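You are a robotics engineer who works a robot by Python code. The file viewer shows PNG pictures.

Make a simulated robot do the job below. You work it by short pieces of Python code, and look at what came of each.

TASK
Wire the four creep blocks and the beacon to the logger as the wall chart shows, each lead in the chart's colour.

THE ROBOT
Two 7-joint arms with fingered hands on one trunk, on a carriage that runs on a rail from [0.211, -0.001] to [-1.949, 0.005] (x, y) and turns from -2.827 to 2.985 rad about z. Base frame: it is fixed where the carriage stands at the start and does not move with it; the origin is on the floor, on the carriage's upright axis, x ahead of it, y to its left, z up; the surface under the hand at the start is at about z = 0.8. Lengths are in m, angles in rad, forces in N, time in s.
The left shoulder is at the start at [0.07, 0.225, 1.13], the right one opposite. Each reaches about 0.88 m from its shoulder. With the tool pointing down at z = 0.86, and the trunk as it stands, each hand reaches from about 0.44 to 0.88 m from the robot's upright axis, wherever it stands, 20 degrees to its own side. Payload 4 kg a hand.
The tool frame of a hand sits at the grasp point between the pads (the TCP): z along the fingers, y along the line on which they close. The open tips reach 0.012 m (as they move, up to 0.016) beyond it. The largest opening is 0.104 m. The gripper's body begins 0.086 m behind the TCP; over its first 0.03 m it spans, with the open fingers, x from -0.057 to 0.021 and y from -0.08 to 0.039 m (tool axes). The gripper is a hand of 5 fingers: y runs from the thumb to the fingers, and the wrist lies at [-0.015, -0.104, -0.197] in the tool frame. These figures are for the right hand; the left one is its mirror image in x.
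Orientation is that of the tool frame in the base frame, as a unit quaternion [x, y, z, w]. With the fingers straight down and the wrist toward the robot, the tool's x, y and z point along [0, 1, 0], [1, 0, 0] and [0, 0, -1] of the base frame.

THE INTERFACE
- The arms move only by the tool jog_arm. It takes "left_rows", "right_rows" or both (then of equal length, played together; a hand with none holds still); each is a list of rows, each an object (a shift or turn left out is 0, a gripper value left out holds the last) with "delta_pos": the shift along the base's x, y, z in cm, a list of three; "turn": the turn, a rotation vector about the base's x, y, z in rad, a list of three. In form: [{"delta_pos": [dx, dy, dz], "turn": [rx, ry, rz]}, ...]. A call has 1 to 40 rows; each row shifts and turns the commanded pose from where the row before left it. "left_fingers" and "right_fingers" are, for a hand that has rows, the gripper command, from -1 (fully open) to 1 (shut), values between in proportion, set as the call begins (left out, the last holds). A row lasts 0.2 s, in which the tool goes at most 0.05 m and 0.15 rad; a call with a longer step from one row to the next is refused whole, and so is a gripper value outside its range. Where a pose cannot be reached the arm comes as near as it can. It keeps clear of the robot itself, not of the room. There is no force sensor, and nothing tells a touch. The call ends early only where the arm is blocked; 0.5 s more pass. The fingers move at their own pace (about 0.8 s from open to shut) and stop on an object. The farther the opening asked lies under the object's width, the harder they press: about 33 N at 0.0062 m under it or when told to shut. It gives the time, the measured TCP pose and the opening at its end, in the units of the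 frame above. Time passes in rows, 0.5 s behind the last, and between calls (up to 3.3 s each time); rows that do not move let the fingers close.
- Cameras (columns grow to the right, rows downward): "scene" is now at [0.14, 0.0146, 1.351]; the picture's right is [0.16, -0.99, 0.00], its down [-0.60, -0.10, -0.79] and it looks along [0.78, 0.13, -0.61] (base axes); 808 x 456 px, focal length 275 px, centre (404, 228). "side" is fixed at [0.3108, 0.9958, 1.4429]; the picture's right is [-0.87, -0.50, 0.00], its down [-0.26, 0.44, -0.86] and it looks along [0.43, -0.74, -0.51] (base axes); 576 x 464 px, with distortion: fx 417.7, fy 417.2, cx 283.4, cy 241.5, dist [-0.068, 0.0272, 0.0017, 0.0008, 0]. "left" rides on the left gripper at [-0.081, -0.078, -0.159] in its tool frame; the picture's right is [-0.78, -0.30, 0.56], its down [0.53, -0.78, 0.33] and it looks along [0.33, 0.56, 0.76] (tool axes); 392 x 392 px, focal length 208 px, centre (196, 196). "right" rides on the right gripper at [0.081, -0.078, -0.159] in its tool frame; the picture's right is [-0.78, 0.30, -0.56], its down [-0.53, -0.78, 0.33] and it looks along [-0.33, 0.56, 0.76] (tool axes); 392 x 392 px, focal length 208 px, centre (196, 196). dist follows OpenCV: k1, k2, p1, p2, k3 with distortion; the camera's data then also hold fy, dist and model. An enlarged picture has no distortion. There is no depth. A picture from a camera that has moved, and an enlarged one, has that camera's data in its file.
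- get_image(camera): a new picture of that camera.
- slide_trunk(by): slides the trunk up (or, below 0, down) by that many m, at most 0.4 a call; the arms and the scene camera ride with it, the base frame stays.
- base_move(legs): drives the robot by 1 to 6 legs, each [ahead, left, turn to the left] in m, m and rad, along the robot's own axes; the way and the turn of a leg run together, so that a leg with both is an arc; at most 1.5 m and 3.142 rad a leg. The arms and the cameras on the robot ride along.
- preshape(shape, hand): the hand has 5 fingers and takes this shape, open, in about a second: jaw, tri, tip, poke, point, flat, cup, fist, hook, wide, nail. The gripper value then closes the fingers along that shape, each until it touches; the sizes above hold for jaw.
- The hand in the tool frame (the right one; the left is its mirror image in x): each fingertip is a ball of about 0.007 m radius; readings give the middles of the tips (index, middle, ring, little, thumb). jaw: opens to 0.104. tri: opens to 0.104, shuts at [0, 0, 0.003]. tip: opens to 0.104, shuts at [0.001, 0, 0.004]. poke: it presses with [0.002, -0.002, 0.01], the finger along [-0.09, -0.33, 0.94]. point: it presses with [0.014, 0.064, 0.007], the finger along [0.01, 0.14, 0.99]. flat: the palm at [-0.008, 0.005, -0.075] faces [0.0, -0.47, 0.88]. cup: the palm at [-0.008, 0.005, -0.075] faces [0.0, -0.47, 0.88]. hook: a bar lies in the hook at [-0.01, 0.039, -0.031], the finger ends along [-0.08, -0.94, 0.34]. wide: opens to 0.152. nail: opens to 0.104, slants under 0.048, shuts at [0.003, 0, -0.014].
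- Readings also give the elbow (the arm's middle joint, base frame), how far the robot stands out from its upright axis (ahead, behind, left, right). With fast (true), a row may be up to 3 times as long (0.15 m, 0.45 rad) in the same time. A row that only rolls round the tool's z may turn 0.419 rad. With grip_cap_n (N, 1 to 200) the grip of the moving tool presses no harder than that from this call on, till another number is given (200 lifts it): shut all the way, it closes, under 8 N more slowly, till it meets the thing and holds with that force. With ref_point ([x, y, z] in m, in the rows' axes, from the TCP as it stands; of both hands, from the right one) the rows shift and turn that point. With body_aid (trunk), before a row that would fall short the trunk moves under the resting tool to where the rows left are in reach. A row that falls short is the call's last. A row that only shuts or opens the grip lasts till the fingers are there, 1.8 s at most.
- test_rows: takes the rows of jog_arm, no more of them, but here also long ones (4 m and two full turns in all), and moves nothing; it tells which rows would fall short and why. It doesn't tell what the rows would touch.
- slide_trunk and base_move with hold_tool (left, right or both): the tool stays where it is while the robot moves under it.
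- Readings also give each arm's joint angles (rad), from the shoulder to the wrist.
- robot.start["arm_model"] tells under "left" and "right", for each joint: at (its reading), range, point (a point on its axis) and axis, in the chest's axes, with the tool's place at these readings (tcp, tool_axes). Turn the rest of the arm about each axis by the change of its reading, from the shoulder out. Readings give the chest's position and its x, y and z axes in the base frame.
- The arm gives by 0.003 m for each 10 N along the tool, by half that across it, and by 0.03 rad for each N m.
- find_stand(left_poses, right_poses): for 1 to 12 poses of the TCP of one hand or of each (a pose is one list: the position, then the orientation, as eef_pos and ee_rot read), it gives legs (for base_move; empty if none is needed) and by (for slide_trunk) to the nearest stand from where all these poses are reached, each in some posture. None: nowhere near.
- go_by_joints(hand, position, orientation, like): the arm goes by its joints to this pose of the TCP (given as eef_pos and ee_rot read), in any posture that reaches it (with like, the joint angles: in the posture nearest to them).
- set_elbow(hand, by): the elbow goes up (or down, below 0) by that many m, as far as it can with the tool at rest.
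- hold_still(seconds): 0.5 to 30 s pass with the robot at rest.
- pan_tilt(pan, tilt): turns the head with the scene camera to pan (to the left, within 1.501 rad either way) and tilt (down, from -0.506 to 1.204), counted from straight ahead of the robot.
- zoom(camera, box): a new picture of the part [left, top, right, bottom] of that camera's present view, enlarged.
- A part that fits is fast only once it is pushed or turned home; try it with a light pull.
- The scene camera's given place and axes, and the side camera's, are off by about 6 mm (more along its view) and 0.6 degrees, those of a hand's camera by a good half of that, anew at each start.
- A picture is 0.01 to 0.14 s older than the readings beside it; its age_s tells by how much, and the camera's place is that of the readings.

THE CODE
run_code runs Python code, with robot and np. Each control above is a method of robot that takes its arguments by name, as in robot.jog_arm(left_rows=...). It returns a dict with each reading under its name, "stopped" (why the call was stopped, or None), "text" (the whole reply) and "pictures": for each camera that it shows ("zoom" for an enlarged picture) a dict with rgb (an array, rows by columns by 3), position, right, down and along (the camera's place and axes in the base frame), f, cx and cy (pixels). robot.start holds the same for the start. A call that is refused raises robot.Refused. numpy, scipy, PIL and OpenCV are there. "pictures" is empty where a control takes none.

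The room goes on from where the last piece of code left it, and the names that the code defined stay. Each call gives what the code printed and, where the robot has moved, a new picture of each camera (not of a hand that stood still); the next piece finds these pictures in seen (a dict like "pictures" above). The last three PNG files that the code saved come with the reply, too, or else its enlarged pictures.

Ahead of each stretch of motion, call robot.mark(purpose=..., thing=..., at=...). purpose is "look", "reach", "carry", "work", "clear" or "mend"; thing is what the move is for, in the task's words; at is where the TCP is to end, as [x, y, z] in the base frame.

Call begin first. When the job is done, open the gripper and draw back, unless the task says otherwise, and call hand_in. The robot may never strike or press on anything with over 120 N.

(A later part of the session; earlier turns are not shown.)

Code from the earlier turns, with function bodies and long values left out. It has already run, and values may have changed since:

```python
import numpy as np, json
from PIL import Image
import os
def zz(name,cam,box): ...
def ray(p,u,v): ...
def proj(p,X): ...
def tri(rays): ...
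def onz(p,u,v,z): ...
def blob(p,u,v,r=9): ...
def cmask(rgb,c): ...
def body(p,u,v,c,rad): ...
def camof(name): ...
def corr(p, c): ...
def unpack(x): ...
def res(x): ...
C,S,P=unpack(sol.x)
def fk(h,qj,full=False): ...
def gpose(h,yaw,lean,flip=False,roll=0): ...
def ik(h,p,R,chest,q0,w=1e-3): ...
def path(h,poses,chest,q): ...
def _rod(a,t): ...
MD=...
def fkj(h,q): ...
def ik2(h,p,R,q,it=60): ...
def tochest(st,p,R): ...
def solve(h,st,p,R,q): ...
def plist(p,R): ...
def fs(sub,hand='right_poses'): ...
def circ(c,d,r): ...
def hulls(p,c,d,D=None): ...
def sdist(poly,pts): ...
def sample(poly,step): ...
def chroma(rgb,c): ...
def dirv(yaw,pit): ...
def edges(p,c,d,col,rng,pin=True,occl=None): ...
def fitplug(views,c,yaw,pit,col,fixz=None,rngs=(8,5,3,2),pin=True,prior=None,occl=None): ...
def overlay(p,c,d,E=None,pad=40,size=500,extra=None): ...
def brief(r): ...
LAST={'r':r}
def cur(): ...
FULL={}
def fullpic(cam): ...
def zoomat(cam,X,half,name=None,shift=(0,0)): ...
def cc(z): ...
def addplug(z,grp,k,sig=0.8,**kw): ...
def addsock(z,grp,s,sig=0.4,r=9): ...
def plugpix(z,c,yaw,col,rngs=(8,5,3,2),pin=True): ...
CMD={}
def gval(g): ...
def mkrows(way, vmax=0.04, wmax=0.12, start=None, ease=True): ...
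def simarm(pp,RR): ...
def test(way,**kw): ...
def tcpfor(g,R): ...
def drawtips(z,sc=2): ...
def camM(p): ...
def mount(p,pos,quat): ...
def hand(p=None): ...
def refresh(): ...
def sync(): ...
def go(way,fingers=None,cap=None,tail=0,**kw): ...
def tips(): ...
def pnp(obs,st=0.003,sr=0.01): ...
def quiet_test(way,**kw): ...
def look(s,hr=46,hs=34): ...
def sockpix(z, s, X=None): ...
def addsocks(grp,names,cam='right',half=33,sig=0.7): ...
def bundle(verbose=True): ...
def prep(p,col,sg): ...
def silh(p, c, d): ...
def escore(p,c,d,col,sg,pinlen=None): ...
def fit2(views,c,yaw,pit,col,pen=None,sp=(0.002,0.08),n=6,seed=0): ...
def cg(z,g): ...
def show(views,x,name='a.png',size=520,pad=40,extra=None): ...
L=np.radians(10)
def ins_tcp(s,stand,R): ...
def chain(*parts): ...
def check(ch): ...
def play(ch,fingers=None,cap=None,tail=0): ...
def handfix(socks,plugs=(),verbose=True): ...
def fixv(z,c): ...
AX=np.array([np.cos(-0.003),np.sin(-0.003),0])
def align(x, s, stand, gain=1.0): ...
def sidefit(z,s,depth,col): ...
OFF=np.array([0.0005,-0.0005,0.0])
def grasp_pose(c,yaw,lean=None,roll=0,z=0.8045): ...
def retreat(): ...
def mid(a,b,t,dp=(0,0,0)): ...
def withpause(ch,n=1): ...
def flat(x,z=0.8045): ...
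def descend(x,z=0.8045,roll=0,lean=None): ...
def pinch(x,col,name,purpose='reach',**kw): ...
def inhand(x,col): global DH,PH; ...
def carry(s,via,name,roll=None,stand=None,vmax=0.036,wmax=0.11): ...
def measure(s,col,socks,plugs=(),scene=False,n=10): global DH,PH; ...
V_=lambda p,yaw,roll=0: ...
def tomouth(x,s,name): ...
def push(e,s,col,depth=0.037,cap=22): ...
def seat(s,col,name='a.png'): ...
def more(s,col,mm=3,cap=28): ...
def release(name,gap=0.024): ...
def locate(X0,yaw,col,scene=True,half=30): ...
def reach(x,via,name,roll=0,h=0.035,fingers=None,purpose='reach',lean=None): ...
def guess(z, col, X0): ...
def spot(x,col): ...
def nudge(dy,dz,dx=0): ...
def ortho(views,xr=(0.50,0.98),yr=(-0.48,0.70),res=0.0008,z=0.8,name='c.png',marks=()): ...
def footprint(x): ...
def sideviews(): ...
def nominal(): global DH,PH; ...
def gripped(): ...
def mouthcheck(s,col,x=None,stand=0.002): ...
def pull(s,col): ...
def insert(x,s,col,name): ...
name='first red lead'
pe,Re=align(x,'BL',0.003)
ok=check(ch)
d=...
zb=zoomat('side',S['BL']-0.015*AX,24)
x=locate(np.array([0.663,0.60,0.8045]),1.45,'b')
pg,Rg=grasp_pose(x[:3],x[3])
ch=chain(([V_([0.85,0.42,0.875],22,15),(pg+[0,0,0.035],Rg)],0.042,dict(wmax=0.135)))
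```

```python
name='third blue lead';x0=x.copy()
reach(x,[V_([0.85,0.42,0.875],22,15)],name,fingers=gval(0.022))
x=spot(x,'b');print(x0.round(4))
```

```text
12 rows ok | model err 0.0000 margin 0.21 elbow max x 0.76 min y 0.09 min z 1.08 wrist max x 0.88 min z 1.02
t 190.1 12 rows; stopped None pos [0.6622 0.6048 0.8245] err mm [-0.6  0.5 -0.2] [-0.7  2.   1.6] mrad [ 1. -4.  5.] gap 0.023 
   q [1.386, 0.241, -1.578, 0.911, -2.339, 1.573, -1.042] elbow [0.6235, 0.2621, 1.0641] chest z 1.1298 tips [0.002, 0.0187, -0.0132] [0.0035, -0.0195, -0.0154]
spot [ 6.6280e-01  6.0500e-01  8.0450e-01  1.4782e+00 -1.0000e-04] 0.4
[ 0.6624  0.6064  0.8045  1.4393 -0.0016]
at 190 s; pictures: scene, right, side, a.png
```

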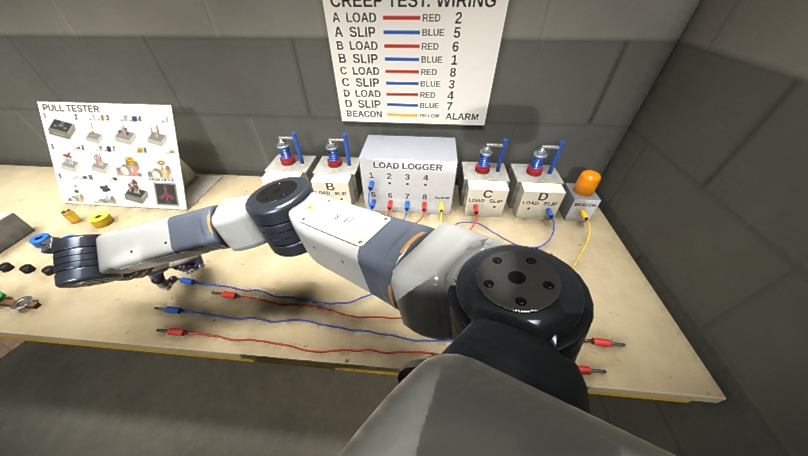

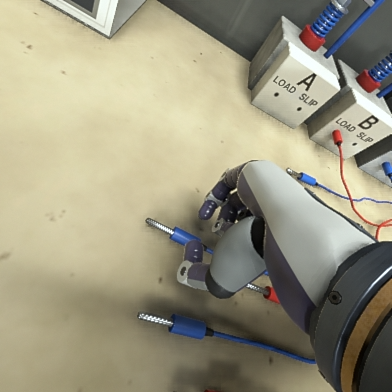

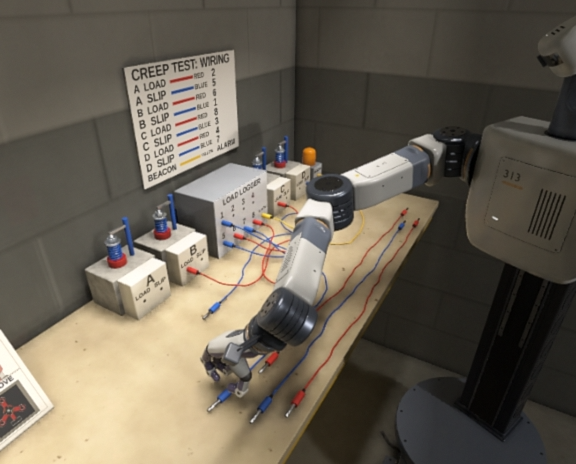

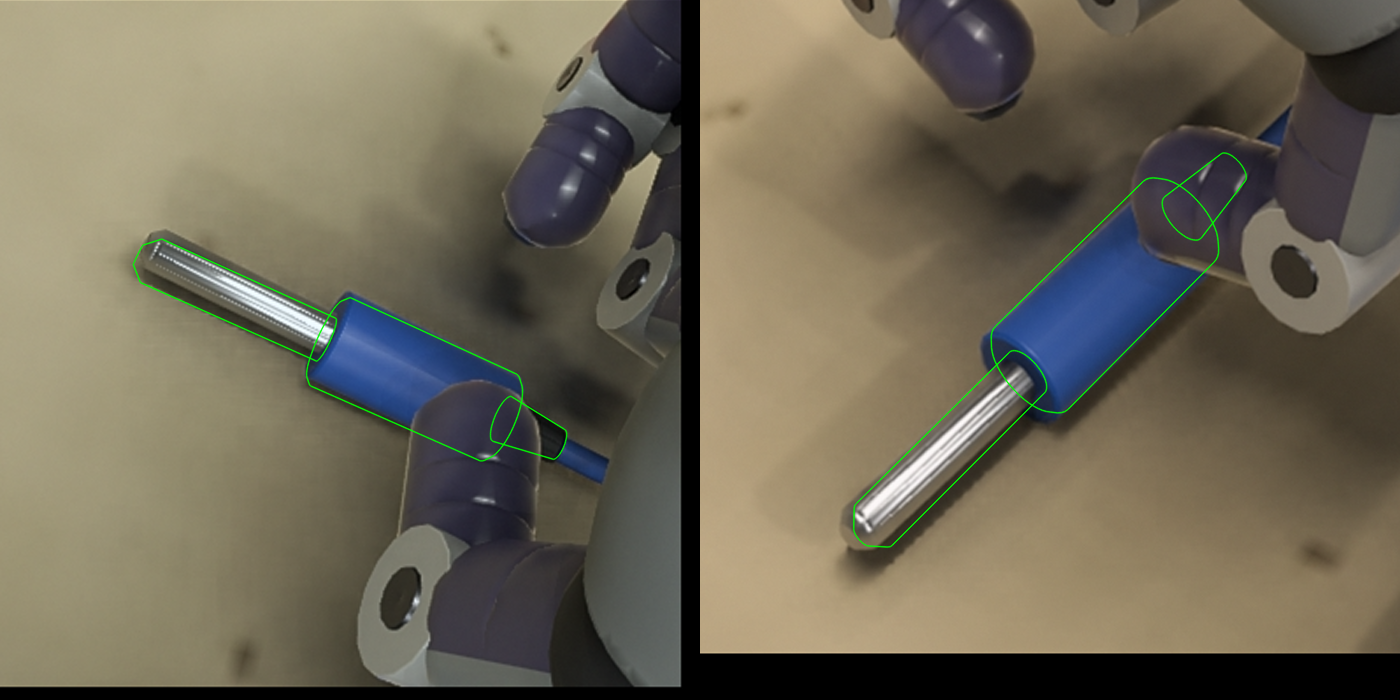

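```python
x[3]=1.445;x[1]+=0.0005
y=pinch(x,'b',name)
if gripped():
    nominal()
    carry('BS',[V_([0.76,0.53,0.862],58,8),V_([0.845,0.38,0.868],15,18)],name,roll=np.radians(20))
    x=measure('BS','b',['BS','2','3','AS'])
```

```text
t 191.1 3 rows; stopped None pos [0.6633 0.6039 0.7928] err mm [-1.   1.5  3.1] [-0.3 -0.8  2.3] mrad [ 6. -5. -3.] gap 0.0231 
   q [1.339, 0.229, -1.597, 0.871, -2.356, 1.517, -1.021] elbow [0.6193, 0.2614, 1.0508] chest z 1.1296 tips [0.002, 0.0187, -0.0132] [0.0035, -0.0195, -0.0154]
t 191.9 1 rows; stopped None pos [0.6636 0.6038 0.7928] err mm [-0.7  1.4  3.1] [-0.  -1.   2.2] mrad [ 6. -5. -3.] gap 0.0113 
   q [1.339, 0.229, -1.597, 0.873, -2.356, 1.517, -1.021] elbow [0.6193, 0.2614, 1.0508] chest z 1.1295 tips [0.0025, 0.0112, -0.0139] [0.0031, -0.0151, -0.015]
plug [6.6480e-01 6.0600e-01 8.0500e-01 1.5293e+00 8.0000e-04] 0.43 in hand [ 0.0046  0.0009 -0.0116] [ 0.98  -0.088  0.178] tips z [0.8069 0.808 ]
grip ok
17 rows ok | model err 0.0000 margin 0.33 elbow max x 0.78 min y 0.04 min z 1.06 wrist max x 0.83 min z 0.98
t 195.8 17 rows; stopped None pos [0.8814 0.3104 0.8255] err mm [-1.   1.4 -0.7] [-1.3  0.7 -0.1] mrad [-7. -5.  0.] gap 0.0094 
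   q [1.159, 1.058, -1.225, 1.351, -1.944, 1.799, -0.052] elbow [0.7719, 0.0292, 1.0634] chest z 1.1313 tips [0.0032, 0.0108, -0.0138] [0.003, -0.0137, -0.0147]
BS [11.2 -0.2] 0.99; 2 [39.4 51.6] 0.01; 3 [ -5.4 368.6] 6.61; AS [ 35.6 -29.7] 0.23; 
 fix [-0.  -1.4 -0.1 -1.1  0.  -0.4] res [-0.2  0. ]
plug [ 0.886   0.3064  0.8365 -0.0173  0.0466] 0.3 in hand [ 0.0054  0.0008 -0.0111] [0.992 0.003 0.13 ] tip-socket mm [-31.3   1.1   0.9]
at 196 s; pictures: scene, right, side, b.png, a.png
```

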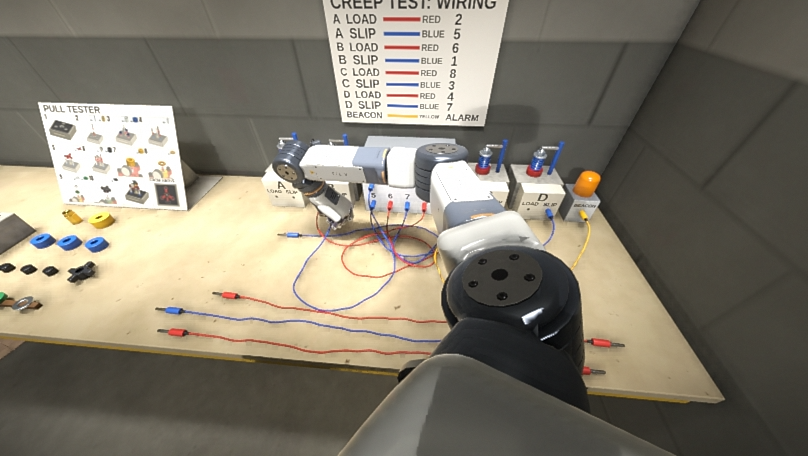

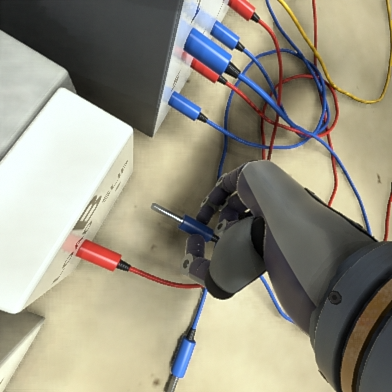

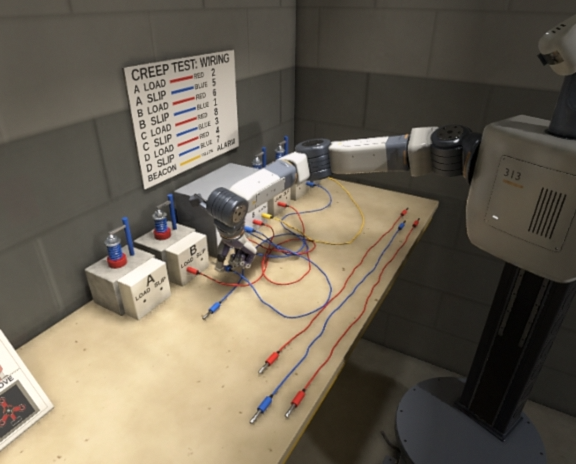

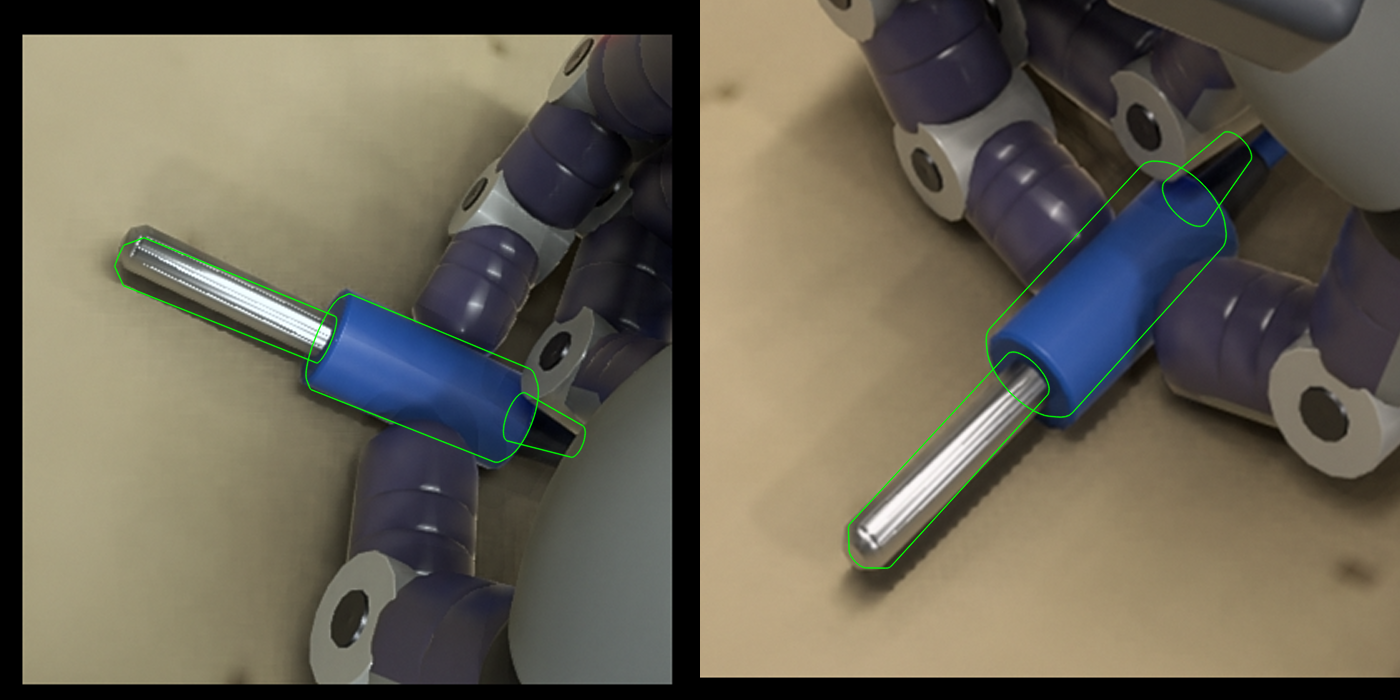

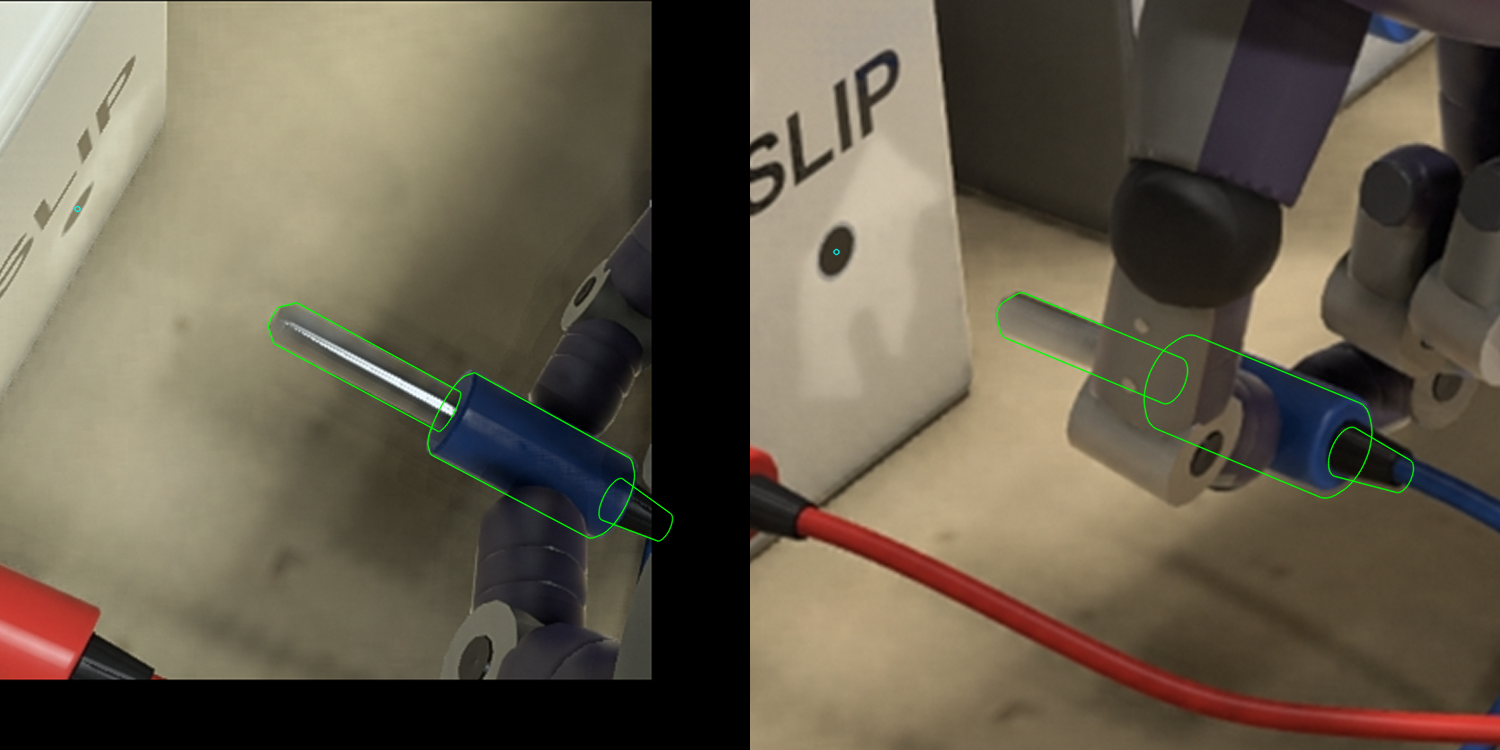

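```python
def insert(x,s,col,name):
    tomouth(x,s,name);e=mouthcheck(s,col);os.replace('a.png','c.png')
    if np.hypot(*e[1:])>1.3e-3 and np.hypot(*e[1:])<3e-3:
        nudge(-e[1]*800,-e[2]*950);e=mouthcheck(s,col);os.replace('a.png','c.png')
    if np.hypot(*e[1:])>1.3e-3: print('NOT ALIGNED');return e
    e[0]=np.clip(e[0],-0.004,-0.002)
    d=push(e,s,col,depth=0.0395,cap=26)
    if 26<d<=30: d=more(s,col)
    if d>30: d=pull(s,col)
    return e
pe,Re=align(x,'BS',0.003)
ch=chain(([(pe-0.012*AX,Re),(pe,Re),(pe+0.043*AX,Re)],0.011));ok=check(ch)
if ok: e=insert(x,'BS','b',name)
```

```text
7 rows ok | model err 0.0000 margin 0.24 elbow max x 0.78 min y 0.03 min z 1.07 wrist max x 0.91 min z 1.04
t 196.8 3 rows; stopped None pos [0.9107 0.3087 0.8258] err mm [ 0.5  1.4 -1.9] [-1.1  0.8 -0.2] mrad [-2. -0.  3.] gap 0.0094 
   q [1.18, 1.045, -1.216, 1.213, -1.929, 1.782, -0.201] elbow [0.7755, 0.0346, 1.0668] chest z 1.1313 tips [0.0032, 0.0108, -0.0138] [0.003, -0.0137, -0.0147]
tip-socket mm [-2.  -0.6  0.1] least miss [-2.1 -0.3  0.4] yaw,pitch [ 0.001 -0.017] 0.2
t 199.0 9 rows; stopped None pos [0.9465 0.3091 0.8273] err mm [-5.3  1.7 -0.2] [-8.5  1.4 -0.1] mrad [-3.  2.  3.] gap 0.0068 
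   q [1.215, 0.995, -1.227, 1.023, -1.962, 1.751, -0.337] elbow [0.7698, 0.0521, 1.0697] chest z 1.1319 tips [0.0031, 0.0099, -0.0128] [0.0014, -0.0119, -0.0159]
depth mm 31.0 dz 0.4 yaw,pitch [ 0.009 -0.02 ] 0.16
t 199.9 2 rows; stopped None pos [0.9426 0.3091 0.828 ] err mm [1.8 1.7 0.6] [0.2 0.9 0.4] mrad [-1. -2.  2.] gap 0.0073 
   q [1.211, 1.009, -1.223, 1.061, -1.958, 1.758, -0.314] elbow [0.769, 0.0503, 1.0686] chest z 1.1322 tips [0.0039, 0.0097, -0.013] [0.0027, -0.0141, -0.0151]
depth mm 31.2 dz 0.2 yaw,pitch [ 0.006 -0.016] 0.16
at 200 s; pictures: scene, right, side, c.png, a.png, b.png
```

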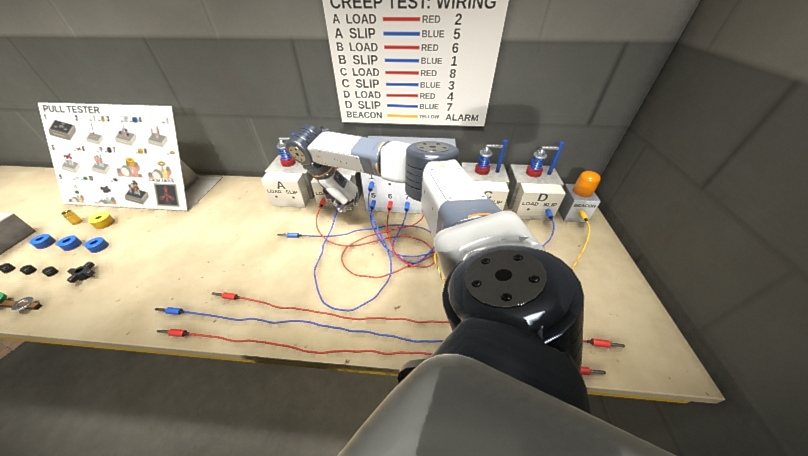

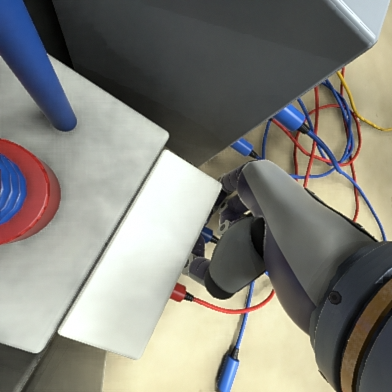

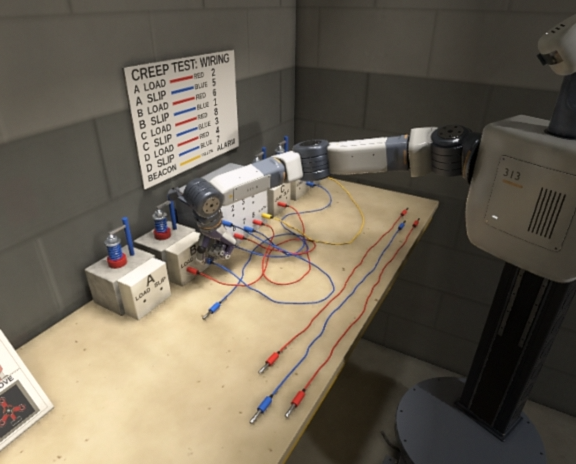

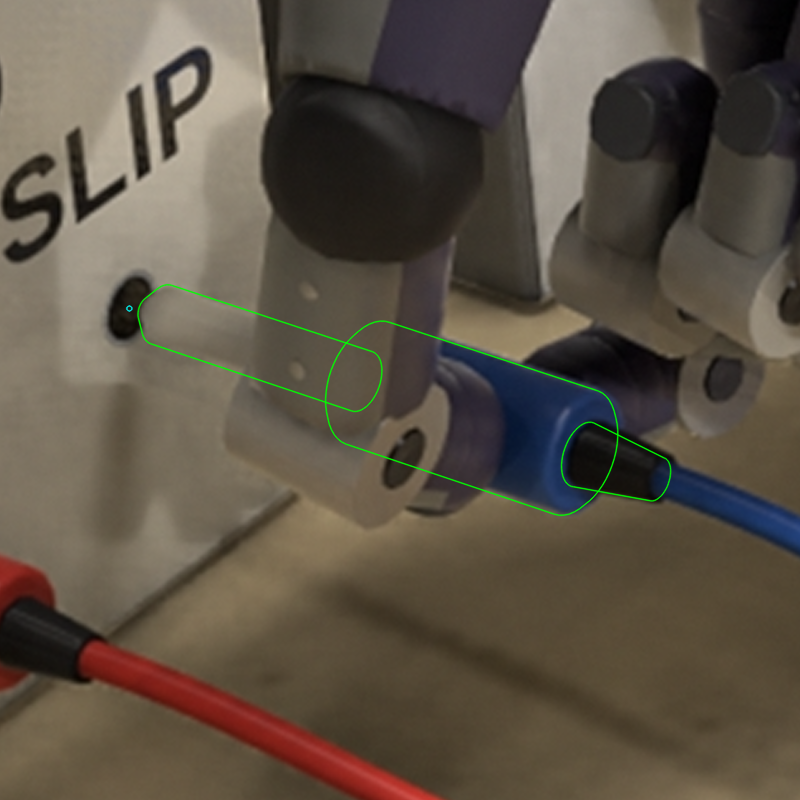

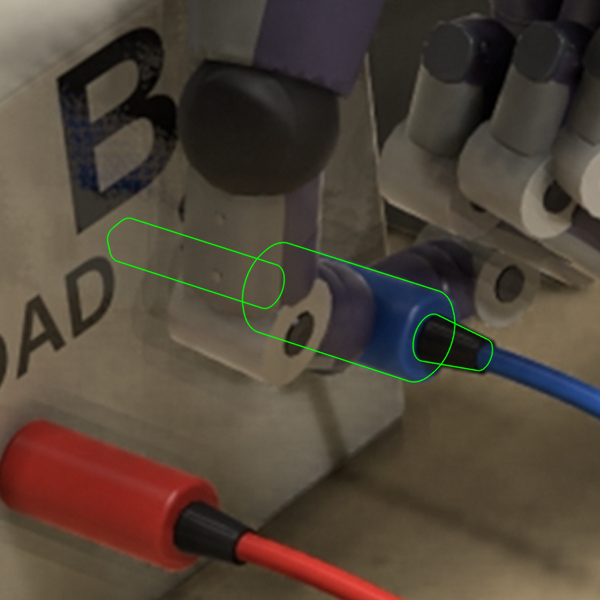

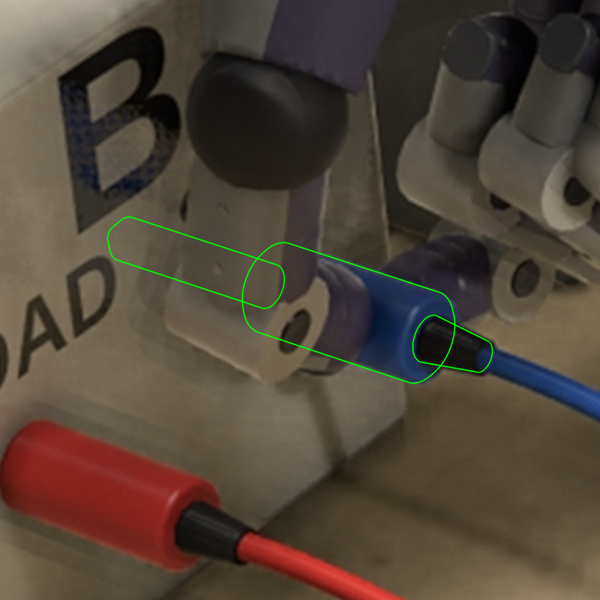

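```python
release(name)
print(LAST['r']['text'])
nominal()
lp=robot.get_image(camera='left')['pictures']['left'];Image.fromarray(lp['rgb']).resize((784,784)).save('b.png');print(lp['position'],lp['along'])
ortho(sideviews(),name='a.png',z=0.802)
```

```text
t 201.7 3 rows; stopped None pos [0.9287 0.2992 0.8542] err mm [1.4 1.3 0.7] [-0.1  1.3  2.1] mrad [-2. -3.  5.] gap 0.025 
   q [1.229, 1.066, -1.206, 1.187, -1.934, 1.824, -0.258] elbow [0.7743, 0.0314, 1.076] chest z 1.1322 tips [0.0018, 0.0199, -0.0146] [0.0022, -0.0203, -0.0146]
t: 201.7
left_eef_pos: [0.0557, 0.6066, 1.1997]
left_ee_rot: [0.191, 0.982, 0.0, 0.0]
left_finger_gap: 0.1039
left_shape: jaw
left_fingertips: [[-0.0052, 0.0579, 0.0028], [0.0117, 0.0587, 0.0036], [0.028, 0.0595, -0.0001], [0.0426, 0.0572, -0.0201], [-0.0003, -0.0587, 0.0023]]
left_joint angles: [1.484, 0.997, -0.525, 1.759, 1.246, -2.005, 0.489]
left_elbow: [-0.162, 0.434, 1.1316]
right_eef_pos: [0.9272, 0.2992, 0.8556]
right_ee_rot: [0.983, -0.01, 0.062, -0.173]
right_finger_gap: 0.025
right_shape: nail
right_fingertips: [[0.0018, 0.0199, -0.0146], [-0.0082, -0.0036, -0.0479], [-0.0241, -0.0076, -0.0557], [-0.0365, -0.0076, -0.0615], [0.0022, -0.0203, -0.0146]]
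right_joint angles: [1.229, 1.066, -1.206, 1.187, -1.934, 1.824, -0.258]
right_elbow: [0.7743, 0.0314, 1.076]
right joints allow a turn about the tool's z of: [3.316, -2.618]
trunk travel left (down, up): [-0.625, 0.315]
robot x, y, heading: [0.2117, -0.002, 1.187]
stands out: [0.611, 1.004, 2.253, 0.59]
chest position: [0.2078, -0.001, 1.1322]
chest axes: [[0.3754, 0.9269, -0.0001], [-0.9269, 0.3754, 0.0], [0.0, 0.0001, 1.0]]
head pan, tilt: [-1.1, 0.752]
[0.0989 0.5011 1.3584] [-0.1012  0.6401 -0.7615]
at 202 s; pictures: scene, right, side, b.png, a.png
```

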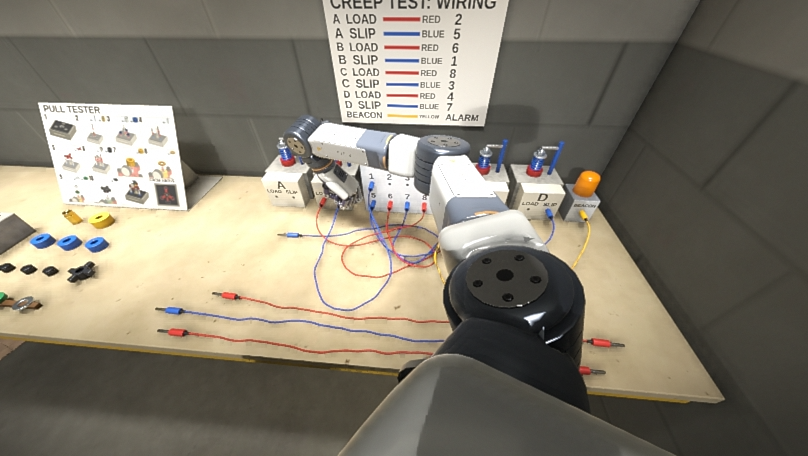

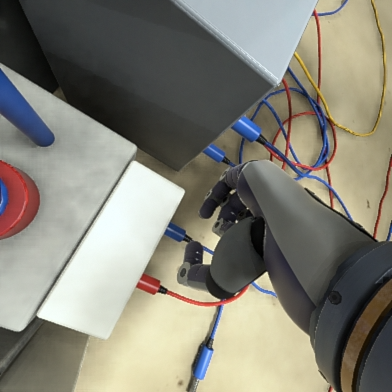

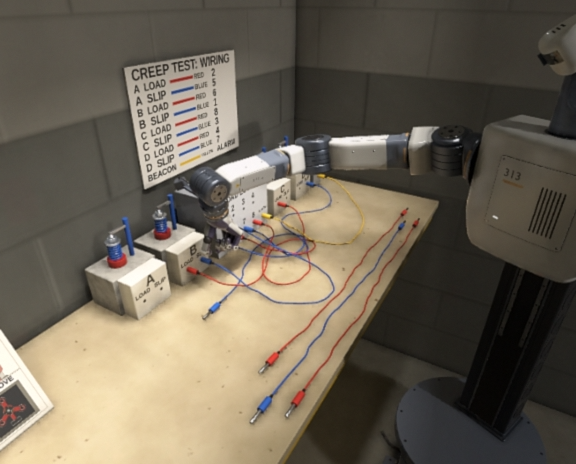

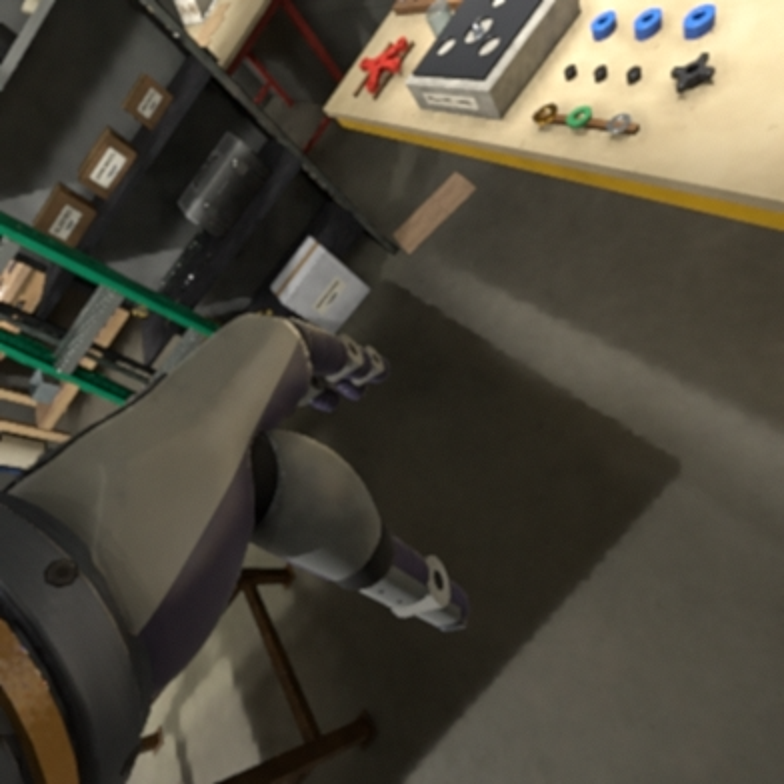

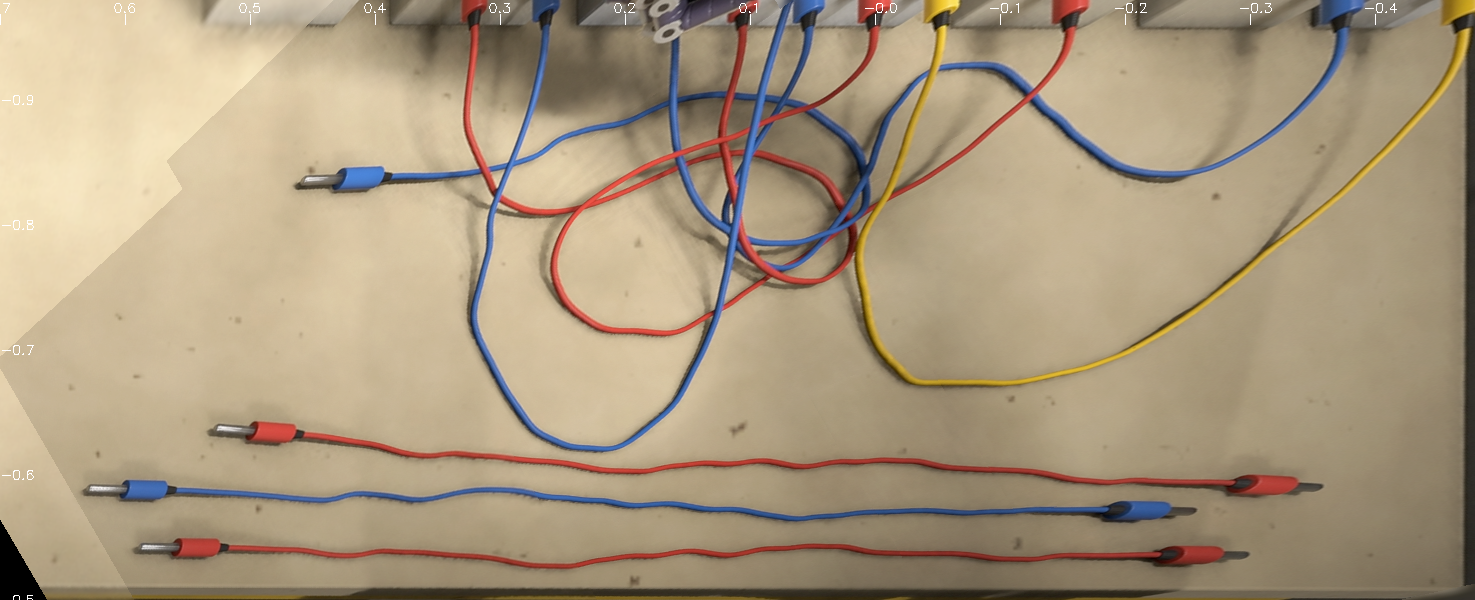

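```python
lp['cam']='left'
print('feet',onz(lp,145,288,0).round(2),onz(lp,183,362,0).round(2),onz(lp,78,372,0).round(2))
q0=np.array(LAST['r']['right_joint angles'])
def seatpose(s,roll,extra=0.008):
    R=gpose('right',0,L,roll=np.radians(roll));return ins_tcp(s,-0.031-extra,R)-OFF,R
def pickpose(c,yaw): return grasp_pose(np.r_[c,0.8045],yaw)
T={'AL35':seatpose('AL',35),'AL30':seatpose('AL',30),'AL25':seatpose('AL',25),'AS25':seatpose('AS',25),'2':seatpose('2',20),'3':seatpose('3',20),'4':seatpose('4',20),'CS':seatpose('CS',18),'DL':seatpose('DL',7),
   'L7':pickpose([.635,.483],1.5),'L1':pickpose([.836,.416],1.61),'L8':pickpose([.588,.587],1.57),'L9':pickpose([.541,.545],1.57),'R7':pickpose([.59,-.305],-1.57),'R8':pickpose([.571,-.205],-1.57),'R9':pickpose([.535,-.247],-1.57)}
qR=np.array([0.948,2.264,-1.951,2.051,-1.148,1.215,0.693])
for hd in (68,80,88,95,102,110):
  for cz in (1.13,1.05):
    out=[]
    for k,(p,R) in T.items():
        q,e,m,ps=solve('right',(0.209,np.radians(hd),cz),p,R,qR if k[0]=='R' else q0)
        out.append('%s:%s'%(k,('X%.0f'%(e*1e3) if e>1e-3 else '%.2f'%m)+('(j4 %.2f)'%q[3] if k[0]=='A' else '')))
    print(hd,cz,' '.join(out))
print(MD['right']['rg'])
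```

```text
feet [-0.96  1.47  0.  ] [-0.95  0.86  0.  ] [-1.98  1.47  0.  ]
68 1.13 AL35:X35(j4 0.03) AL30:X47(j4 0.03) AL25:X59(j4 0.03) AS25:X21(j4 0.03) 2:0.25 3:0.32 4:0.58 CS:0.47 DL:0.46 L7:0.48 L1:0.49 L8:0.56 L9:0.48 R7:0.45 R8:0.21 R9:0.19
68 1.05 AL35:X29(j4 0.03) AL30:X41(j4 0.03) AL25:X53(j4 0.03) AS25:X16(j4 0.03) 2:0.05 3:0.09 4:0.48 CS:0.33 DL:0.29 L7:0.42 L1:0.59 L8:0.48 L9:0.43 R7:0.27 R8:0.10 R9:0.09
80 1.13 AL35:0.23(j4 0.26) AL30:X14(j4 0.03) AL25:X25(j4 0.03) AS25:0.48(j4 0.54) 2:0.61 3:0.51 4:0.42 CS:0.36 DL:0.42 L7:0.41 L1:0.44 L8:0.50 L9:0.43 R7:X17 R8:0.29 R9:0.09
80 1.05 AL35:0.38(j4 0.42) AL30:X6(j4 0.03) AL25:X20(j4 0.03) AS25:0.36(j4 0.61) 2:0.44 3:0.38 4:0.31 CS:0.16 DL:0.21 L7:0.32 L1:0.54 L8:0.42 L9:0.37 R7:0.15 R8:0.20 R9:0.21
88 1.13 AL35:0.57(j4 0.60) AL30:0.38(j4 0.41) AL25:X6(j4 0.03) AS25:0.48(j4 0.74) 2:0.45 3:0.37 4:0.29 CS:0.30 DL:0.28 L7:0.36 L1:0.46 L8:0.46 L9:0.38 R7:X74 R8:0.01 R9:X122
88 1.05 AL35:0.48(j4 0.67) AL30:0.42(j4 0.51) AL25:0.12(j4 0.16) AS25:0.33(j4 0.79) 2:0.34 3:0.26 4:0.18 CS:0.14 DL:0.19 L7:0.25 L1:0.58 L8:0.37 L9:0.31 R7:X75 R8:0.23 R9:X51
95 1.13 AL35:0.63(j4 0.73) AL30:0.56(j4 0.60) AL25:0.37(j4 0.40) AS25:0.49(j4 0.83) 2:0.34 3:0.26 4:0.20 CS:0.20 DL:0.11 L7:0.33 L1:0.51 L8:0.42 L9:0.34 R7:X161 R8:X122 R9:X186
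95 1.05 AL35:0.46(j4 0.78) AL30:0.40(j4 0.66) AL25:0.36(j4 0.51) AS25:0.31(j4 0.88) 2:0.23 3:0.15 4:0.07 CS:0.13 DL:0.11 L7:0.19 L1:0.61 L8:0.32 L9:0.25 R7:X133 R8:X59 R9:X168
102 1.13 AL35:0.68(j4 0.79) AL30:0.58(j4 0.68) AL25:0.50(j4 0.54) AS25:0.56(j4 0.88) 2:0.25 3:0.20 4:0.18 CS:0.06 DL:X6 L7:0.36 L1:0.52 L8:0.39 L9:0.30 R7:X250 R8:X158 R9:X241
102 1.05 AL35:0.46(j4 0.84) AL30:0.39(j4 0.74) AL25:0.34(j4 0.61) AS25:0.35(j4 0.93) 2:0.13 3:0.05 4:0.01 CS:0.05 DL:X4 L7:0.21 L1:0.50 L8:0.26 L9:0.18 R7:X224 R8:X160 R9:X213
110 1.13 AL35:0.77(j4 0.80) AL30:0.67(j4 0.70) AL25:0.54(j4 0.58) AS25:0.77(j4 0.89) 2:0.20 3:0.18 4:0.16 CS:X20 DL:X82 L7:0.39 L1:0.47 L8:0.40 L9:0.29 R7:X354 R8:X251 R9:X338
110 1.05 AL35:0.68(j4 0.86) AL30:0.53(j4 0.76) AL25:0.37(j4 0.65) AS25:0.64(j4 0.94) 2:0.05 3:0.04 4:0.06 CS:X18 DL:X74 L7:0.30 L1:0.34 L8:0.23 L9:0.13 R7:X328 R8:X220 R9:X308
[[-1.15192  2.96706]
 [-0.40143  2.56563]
 [-2.56563  2.56563]
 [ 0.03491  2.51327]
 [-2.86234  2.86234]
 [-2.00713  2.00713]
 [-3.00197  3.00197]]
at 202 s; pictures: none, as the robot has not moved
```

```python
x=locate(np.array([0.59,-0.305,0.8045]),-1.57,'r',scene=False)
zc=zoomat('scene',x[:3],60);show([cc(zoomat('side',x[:3],30)),cg(zc,'scene1')],x,'c.png',pad=150)
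ortho(sideviews(),marks=footprint(x),name='a.png',z=0.802)
pg,Rg=grasp_pose(x[:3],x[3]);print(pg,CMD['p'])
vias=[V_([0.84,0.275,0.905],-5,16),V_([0.71,0.06,0.92],-40,6)]
ch=chain((vias+[(pg+[0,0,0.035],Rg)],0.042,dict(wmax=0.135)));check(ch)
```

```text
located [ 0.5912 -0.3044  0.8045 -1.622  -0.0018] 0.74
[ 0.5896641  -0.30143833  0.78969934] [0.92727486 0.29789213 0.85351141]
19 right hand would fall short: row 9, 10, 11, 12, 13, 14 (row 9: joint 6 at its end (1 is at the shoulder); short by 0.041 m and 0.105 rad; another posture of the arm reaches the last pose; with body_aid the robot looks for a place from which the rows are in reach)
right fingertips at the last pose, as now bent (base frame): [[0.569, -0.299, 0.84], [0.594, -0.284, 0.87], [0.598, -0.266, 0.876], [0.6, -0.254, 0.88], [0.609, -0.301, 0.841]] | model err 0.0013 margin 0.00 elbow max x 0.78 min y -0.31 min z 1.08 wrist max x 0.89 min z 1.02
at 202 s; pictures: scene, side, c.png, a.png
```

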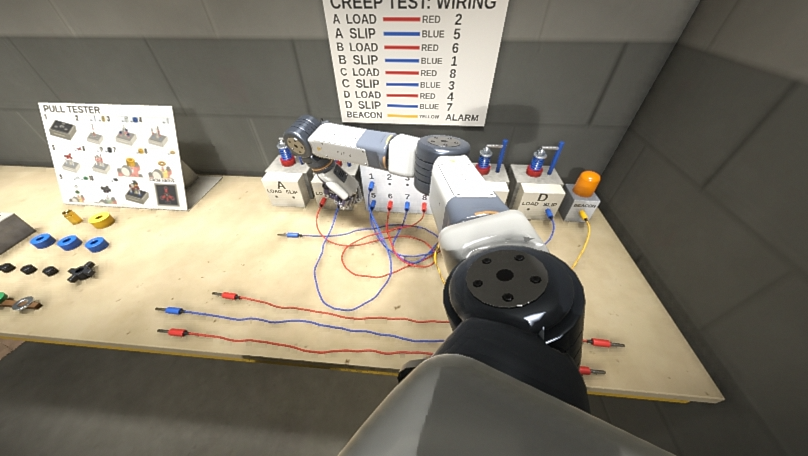

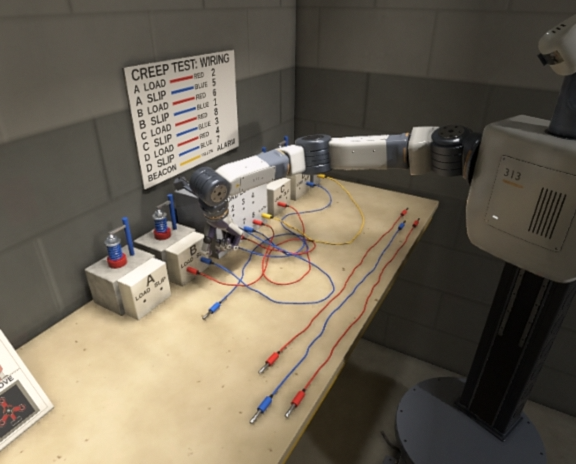

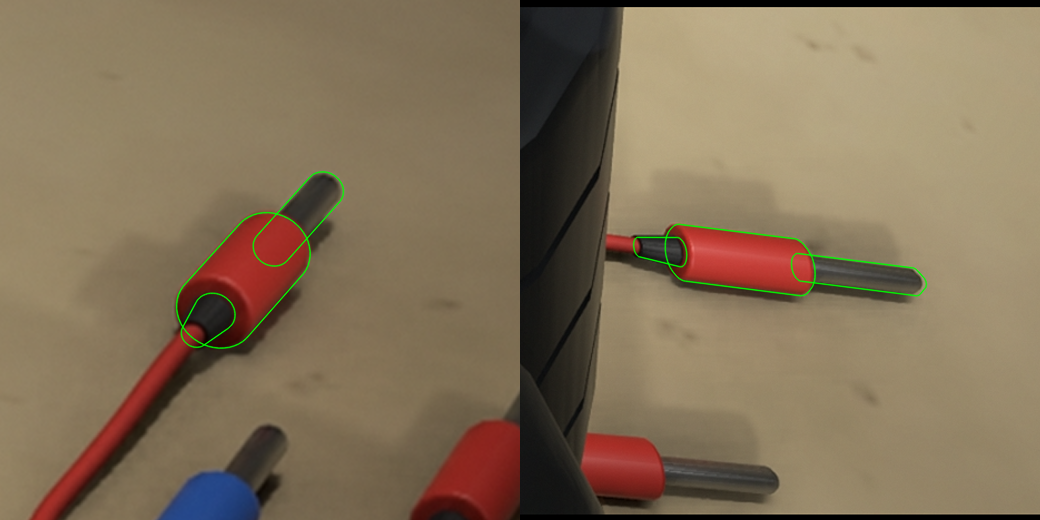

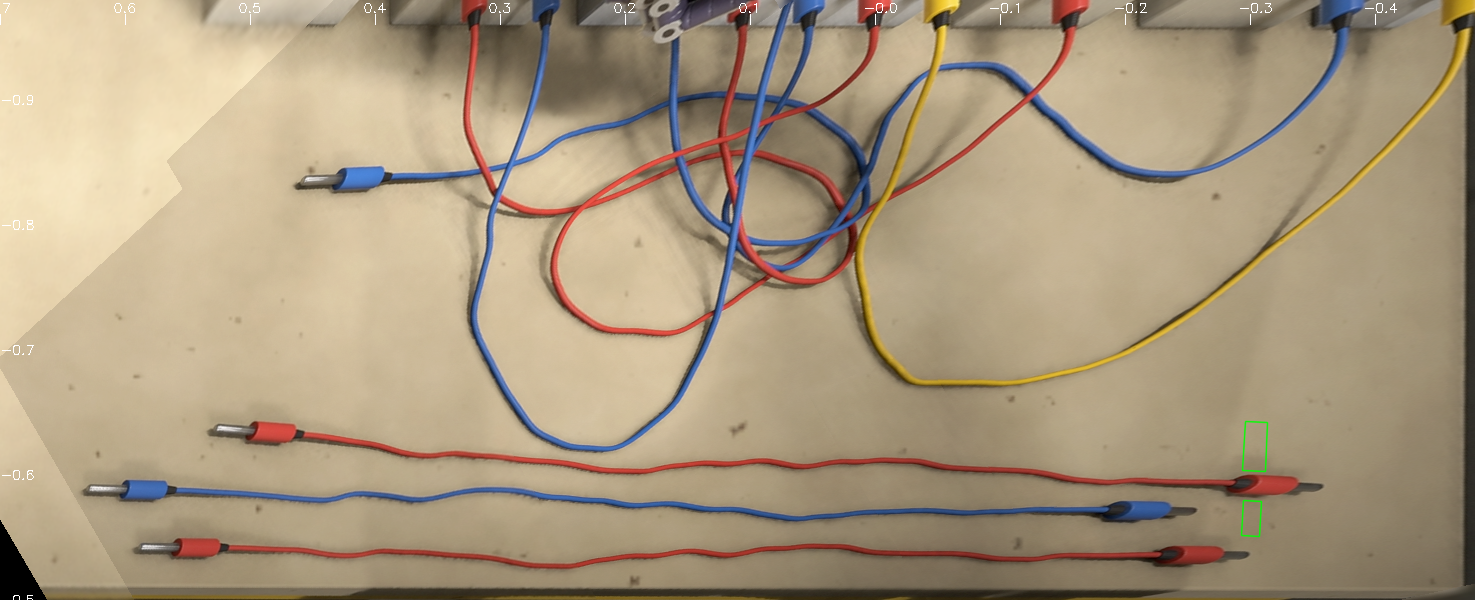

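```python
for vias in ([V_([0.84,0.275,0.905],-3,20),V_([0.73,0.04,0.912],-25,18),V_([0.65,-0.16,0.88],-60,8)],
             [V_([0.84,0.275,0.905],-3,20),V_([0.75,0.04,0.912],-30,16)],
             [V_([0.84,0.275,0.905],0,20),V_([0.72,0.02,0.905],-20,16)]):
    ch=chain((vias+[(pg+[0,0,0.035],Rg)],0.042,dict(wmax=0.135)));print(check(ch))
    print([round(float(a[0][5]),2) for a in simarm(ch[1],ch[2])])
```

```text
20 rows ok | model err 0.0000 margin 0.00 elbow max x 0.78 min y -0.30 min z 1.08 wrist max x 0.89 min z 1.02
True
[1.8, 1.82, 1.87, 1.9, 1.91, 1.91, 1.91, 1.91, 1.9, 1.87, 1.83, 1.76, 1.67, 1.57, 1.48, 1.39, 1.29, 1.19, 1.09, 1.01, 0.96]
20 rows ok | model err 0.0000 margin 0.02 elbow max x 0.78 min y -0.30 min z 1.08 wrist max x 0.89 min z 1.02
True
[1.8, 1.82, 1.86, 1.9, 1.91, 1.92, 1.92, 1.92, 1.92, 1.9, 1.87, 1.8, 1.71, 1.62, 1.52, 1.43, 1.34, 1.24, 1.13, 1.04, 0.97]
21 rows ok | model err 0.0000 margin 0.02 elbow max x 0.78 min y -0.30 min z 1.08 wrist max x 0.89 min z 1.02
True
[1.8, 1.81, 1.86, 1.89, 1.9, 1.9, 1.91, 1.91, 1.9, 1.88, 1.84, 1.78, 1.7, 1.61, 1.52, 1.43, 1.34, 1.24, 1.15, 1.05, 0.98, 0.94]
at 202 s; pictures: scene, side
```

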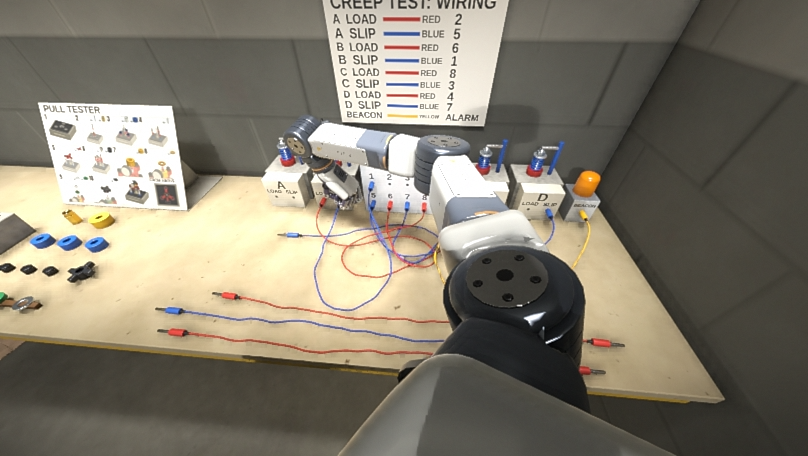

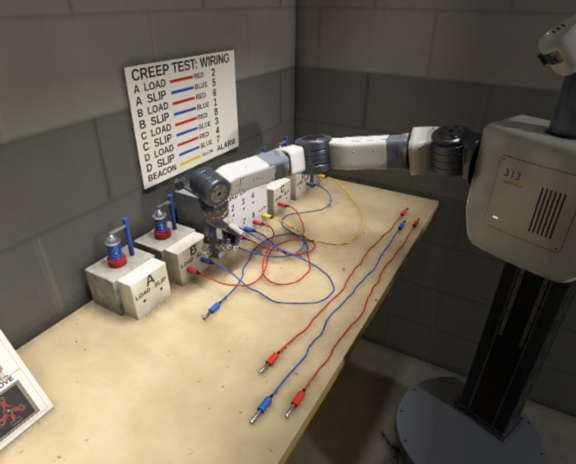

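```python
name='second red lead';x0=x.copy()
vias=[V_([0.84,0.275,0.905],0,20),V_([0.72,0.02,0.905],-20,16)]
ok=check(chain((vias+[(pg+[0,0,0.035],Rg)],0.042,dict(wmax=0.135)),([(pg,Rg)],0.012)))
if ok:
    reach(x,vias,name,fingers=gval(0.022))
    x=spot(x,'r');print(x0.round(4))
```

```text
24 rows ok | model err 0.0000 margin 0.02 elbow max x 0.78 min y -0.30 min z 1.08 wrist max x 0.89 min z 0.98
21 rows ok | model err 0.0000 margin 0.02 elbow max x 0.78 min y -0.30 min z 1.08 wrist max x 0.89 min z 1.02
t 206.5 21 rows; stopped None pos [ 0.5896 -0.3003  0.8273] err mm [-0.1  1.1  2.6] [0.1 1.2 1.9] mrad [-3. 10.  4.] gap 0.0227 
   q [0.641, 2.436, -2.142, 2.096, -1.009, 0.942, 0.276] elbow [0.5972, -0.2529, 1.3231] chest z 1.131 tips [0.0017, 0.0193, -0.0136] [0.0016, -0.0186, -0.015]
spot [ 5.8980e-01 -3.0190e-01  8.0450e-01 -1.6191e+00 -3.0000e-04] 0.42
[ 0.5912 -0.3044  0.8045 -1.622  -0.0018]
at 206 s; pictures: scene, right, side, a.png
```

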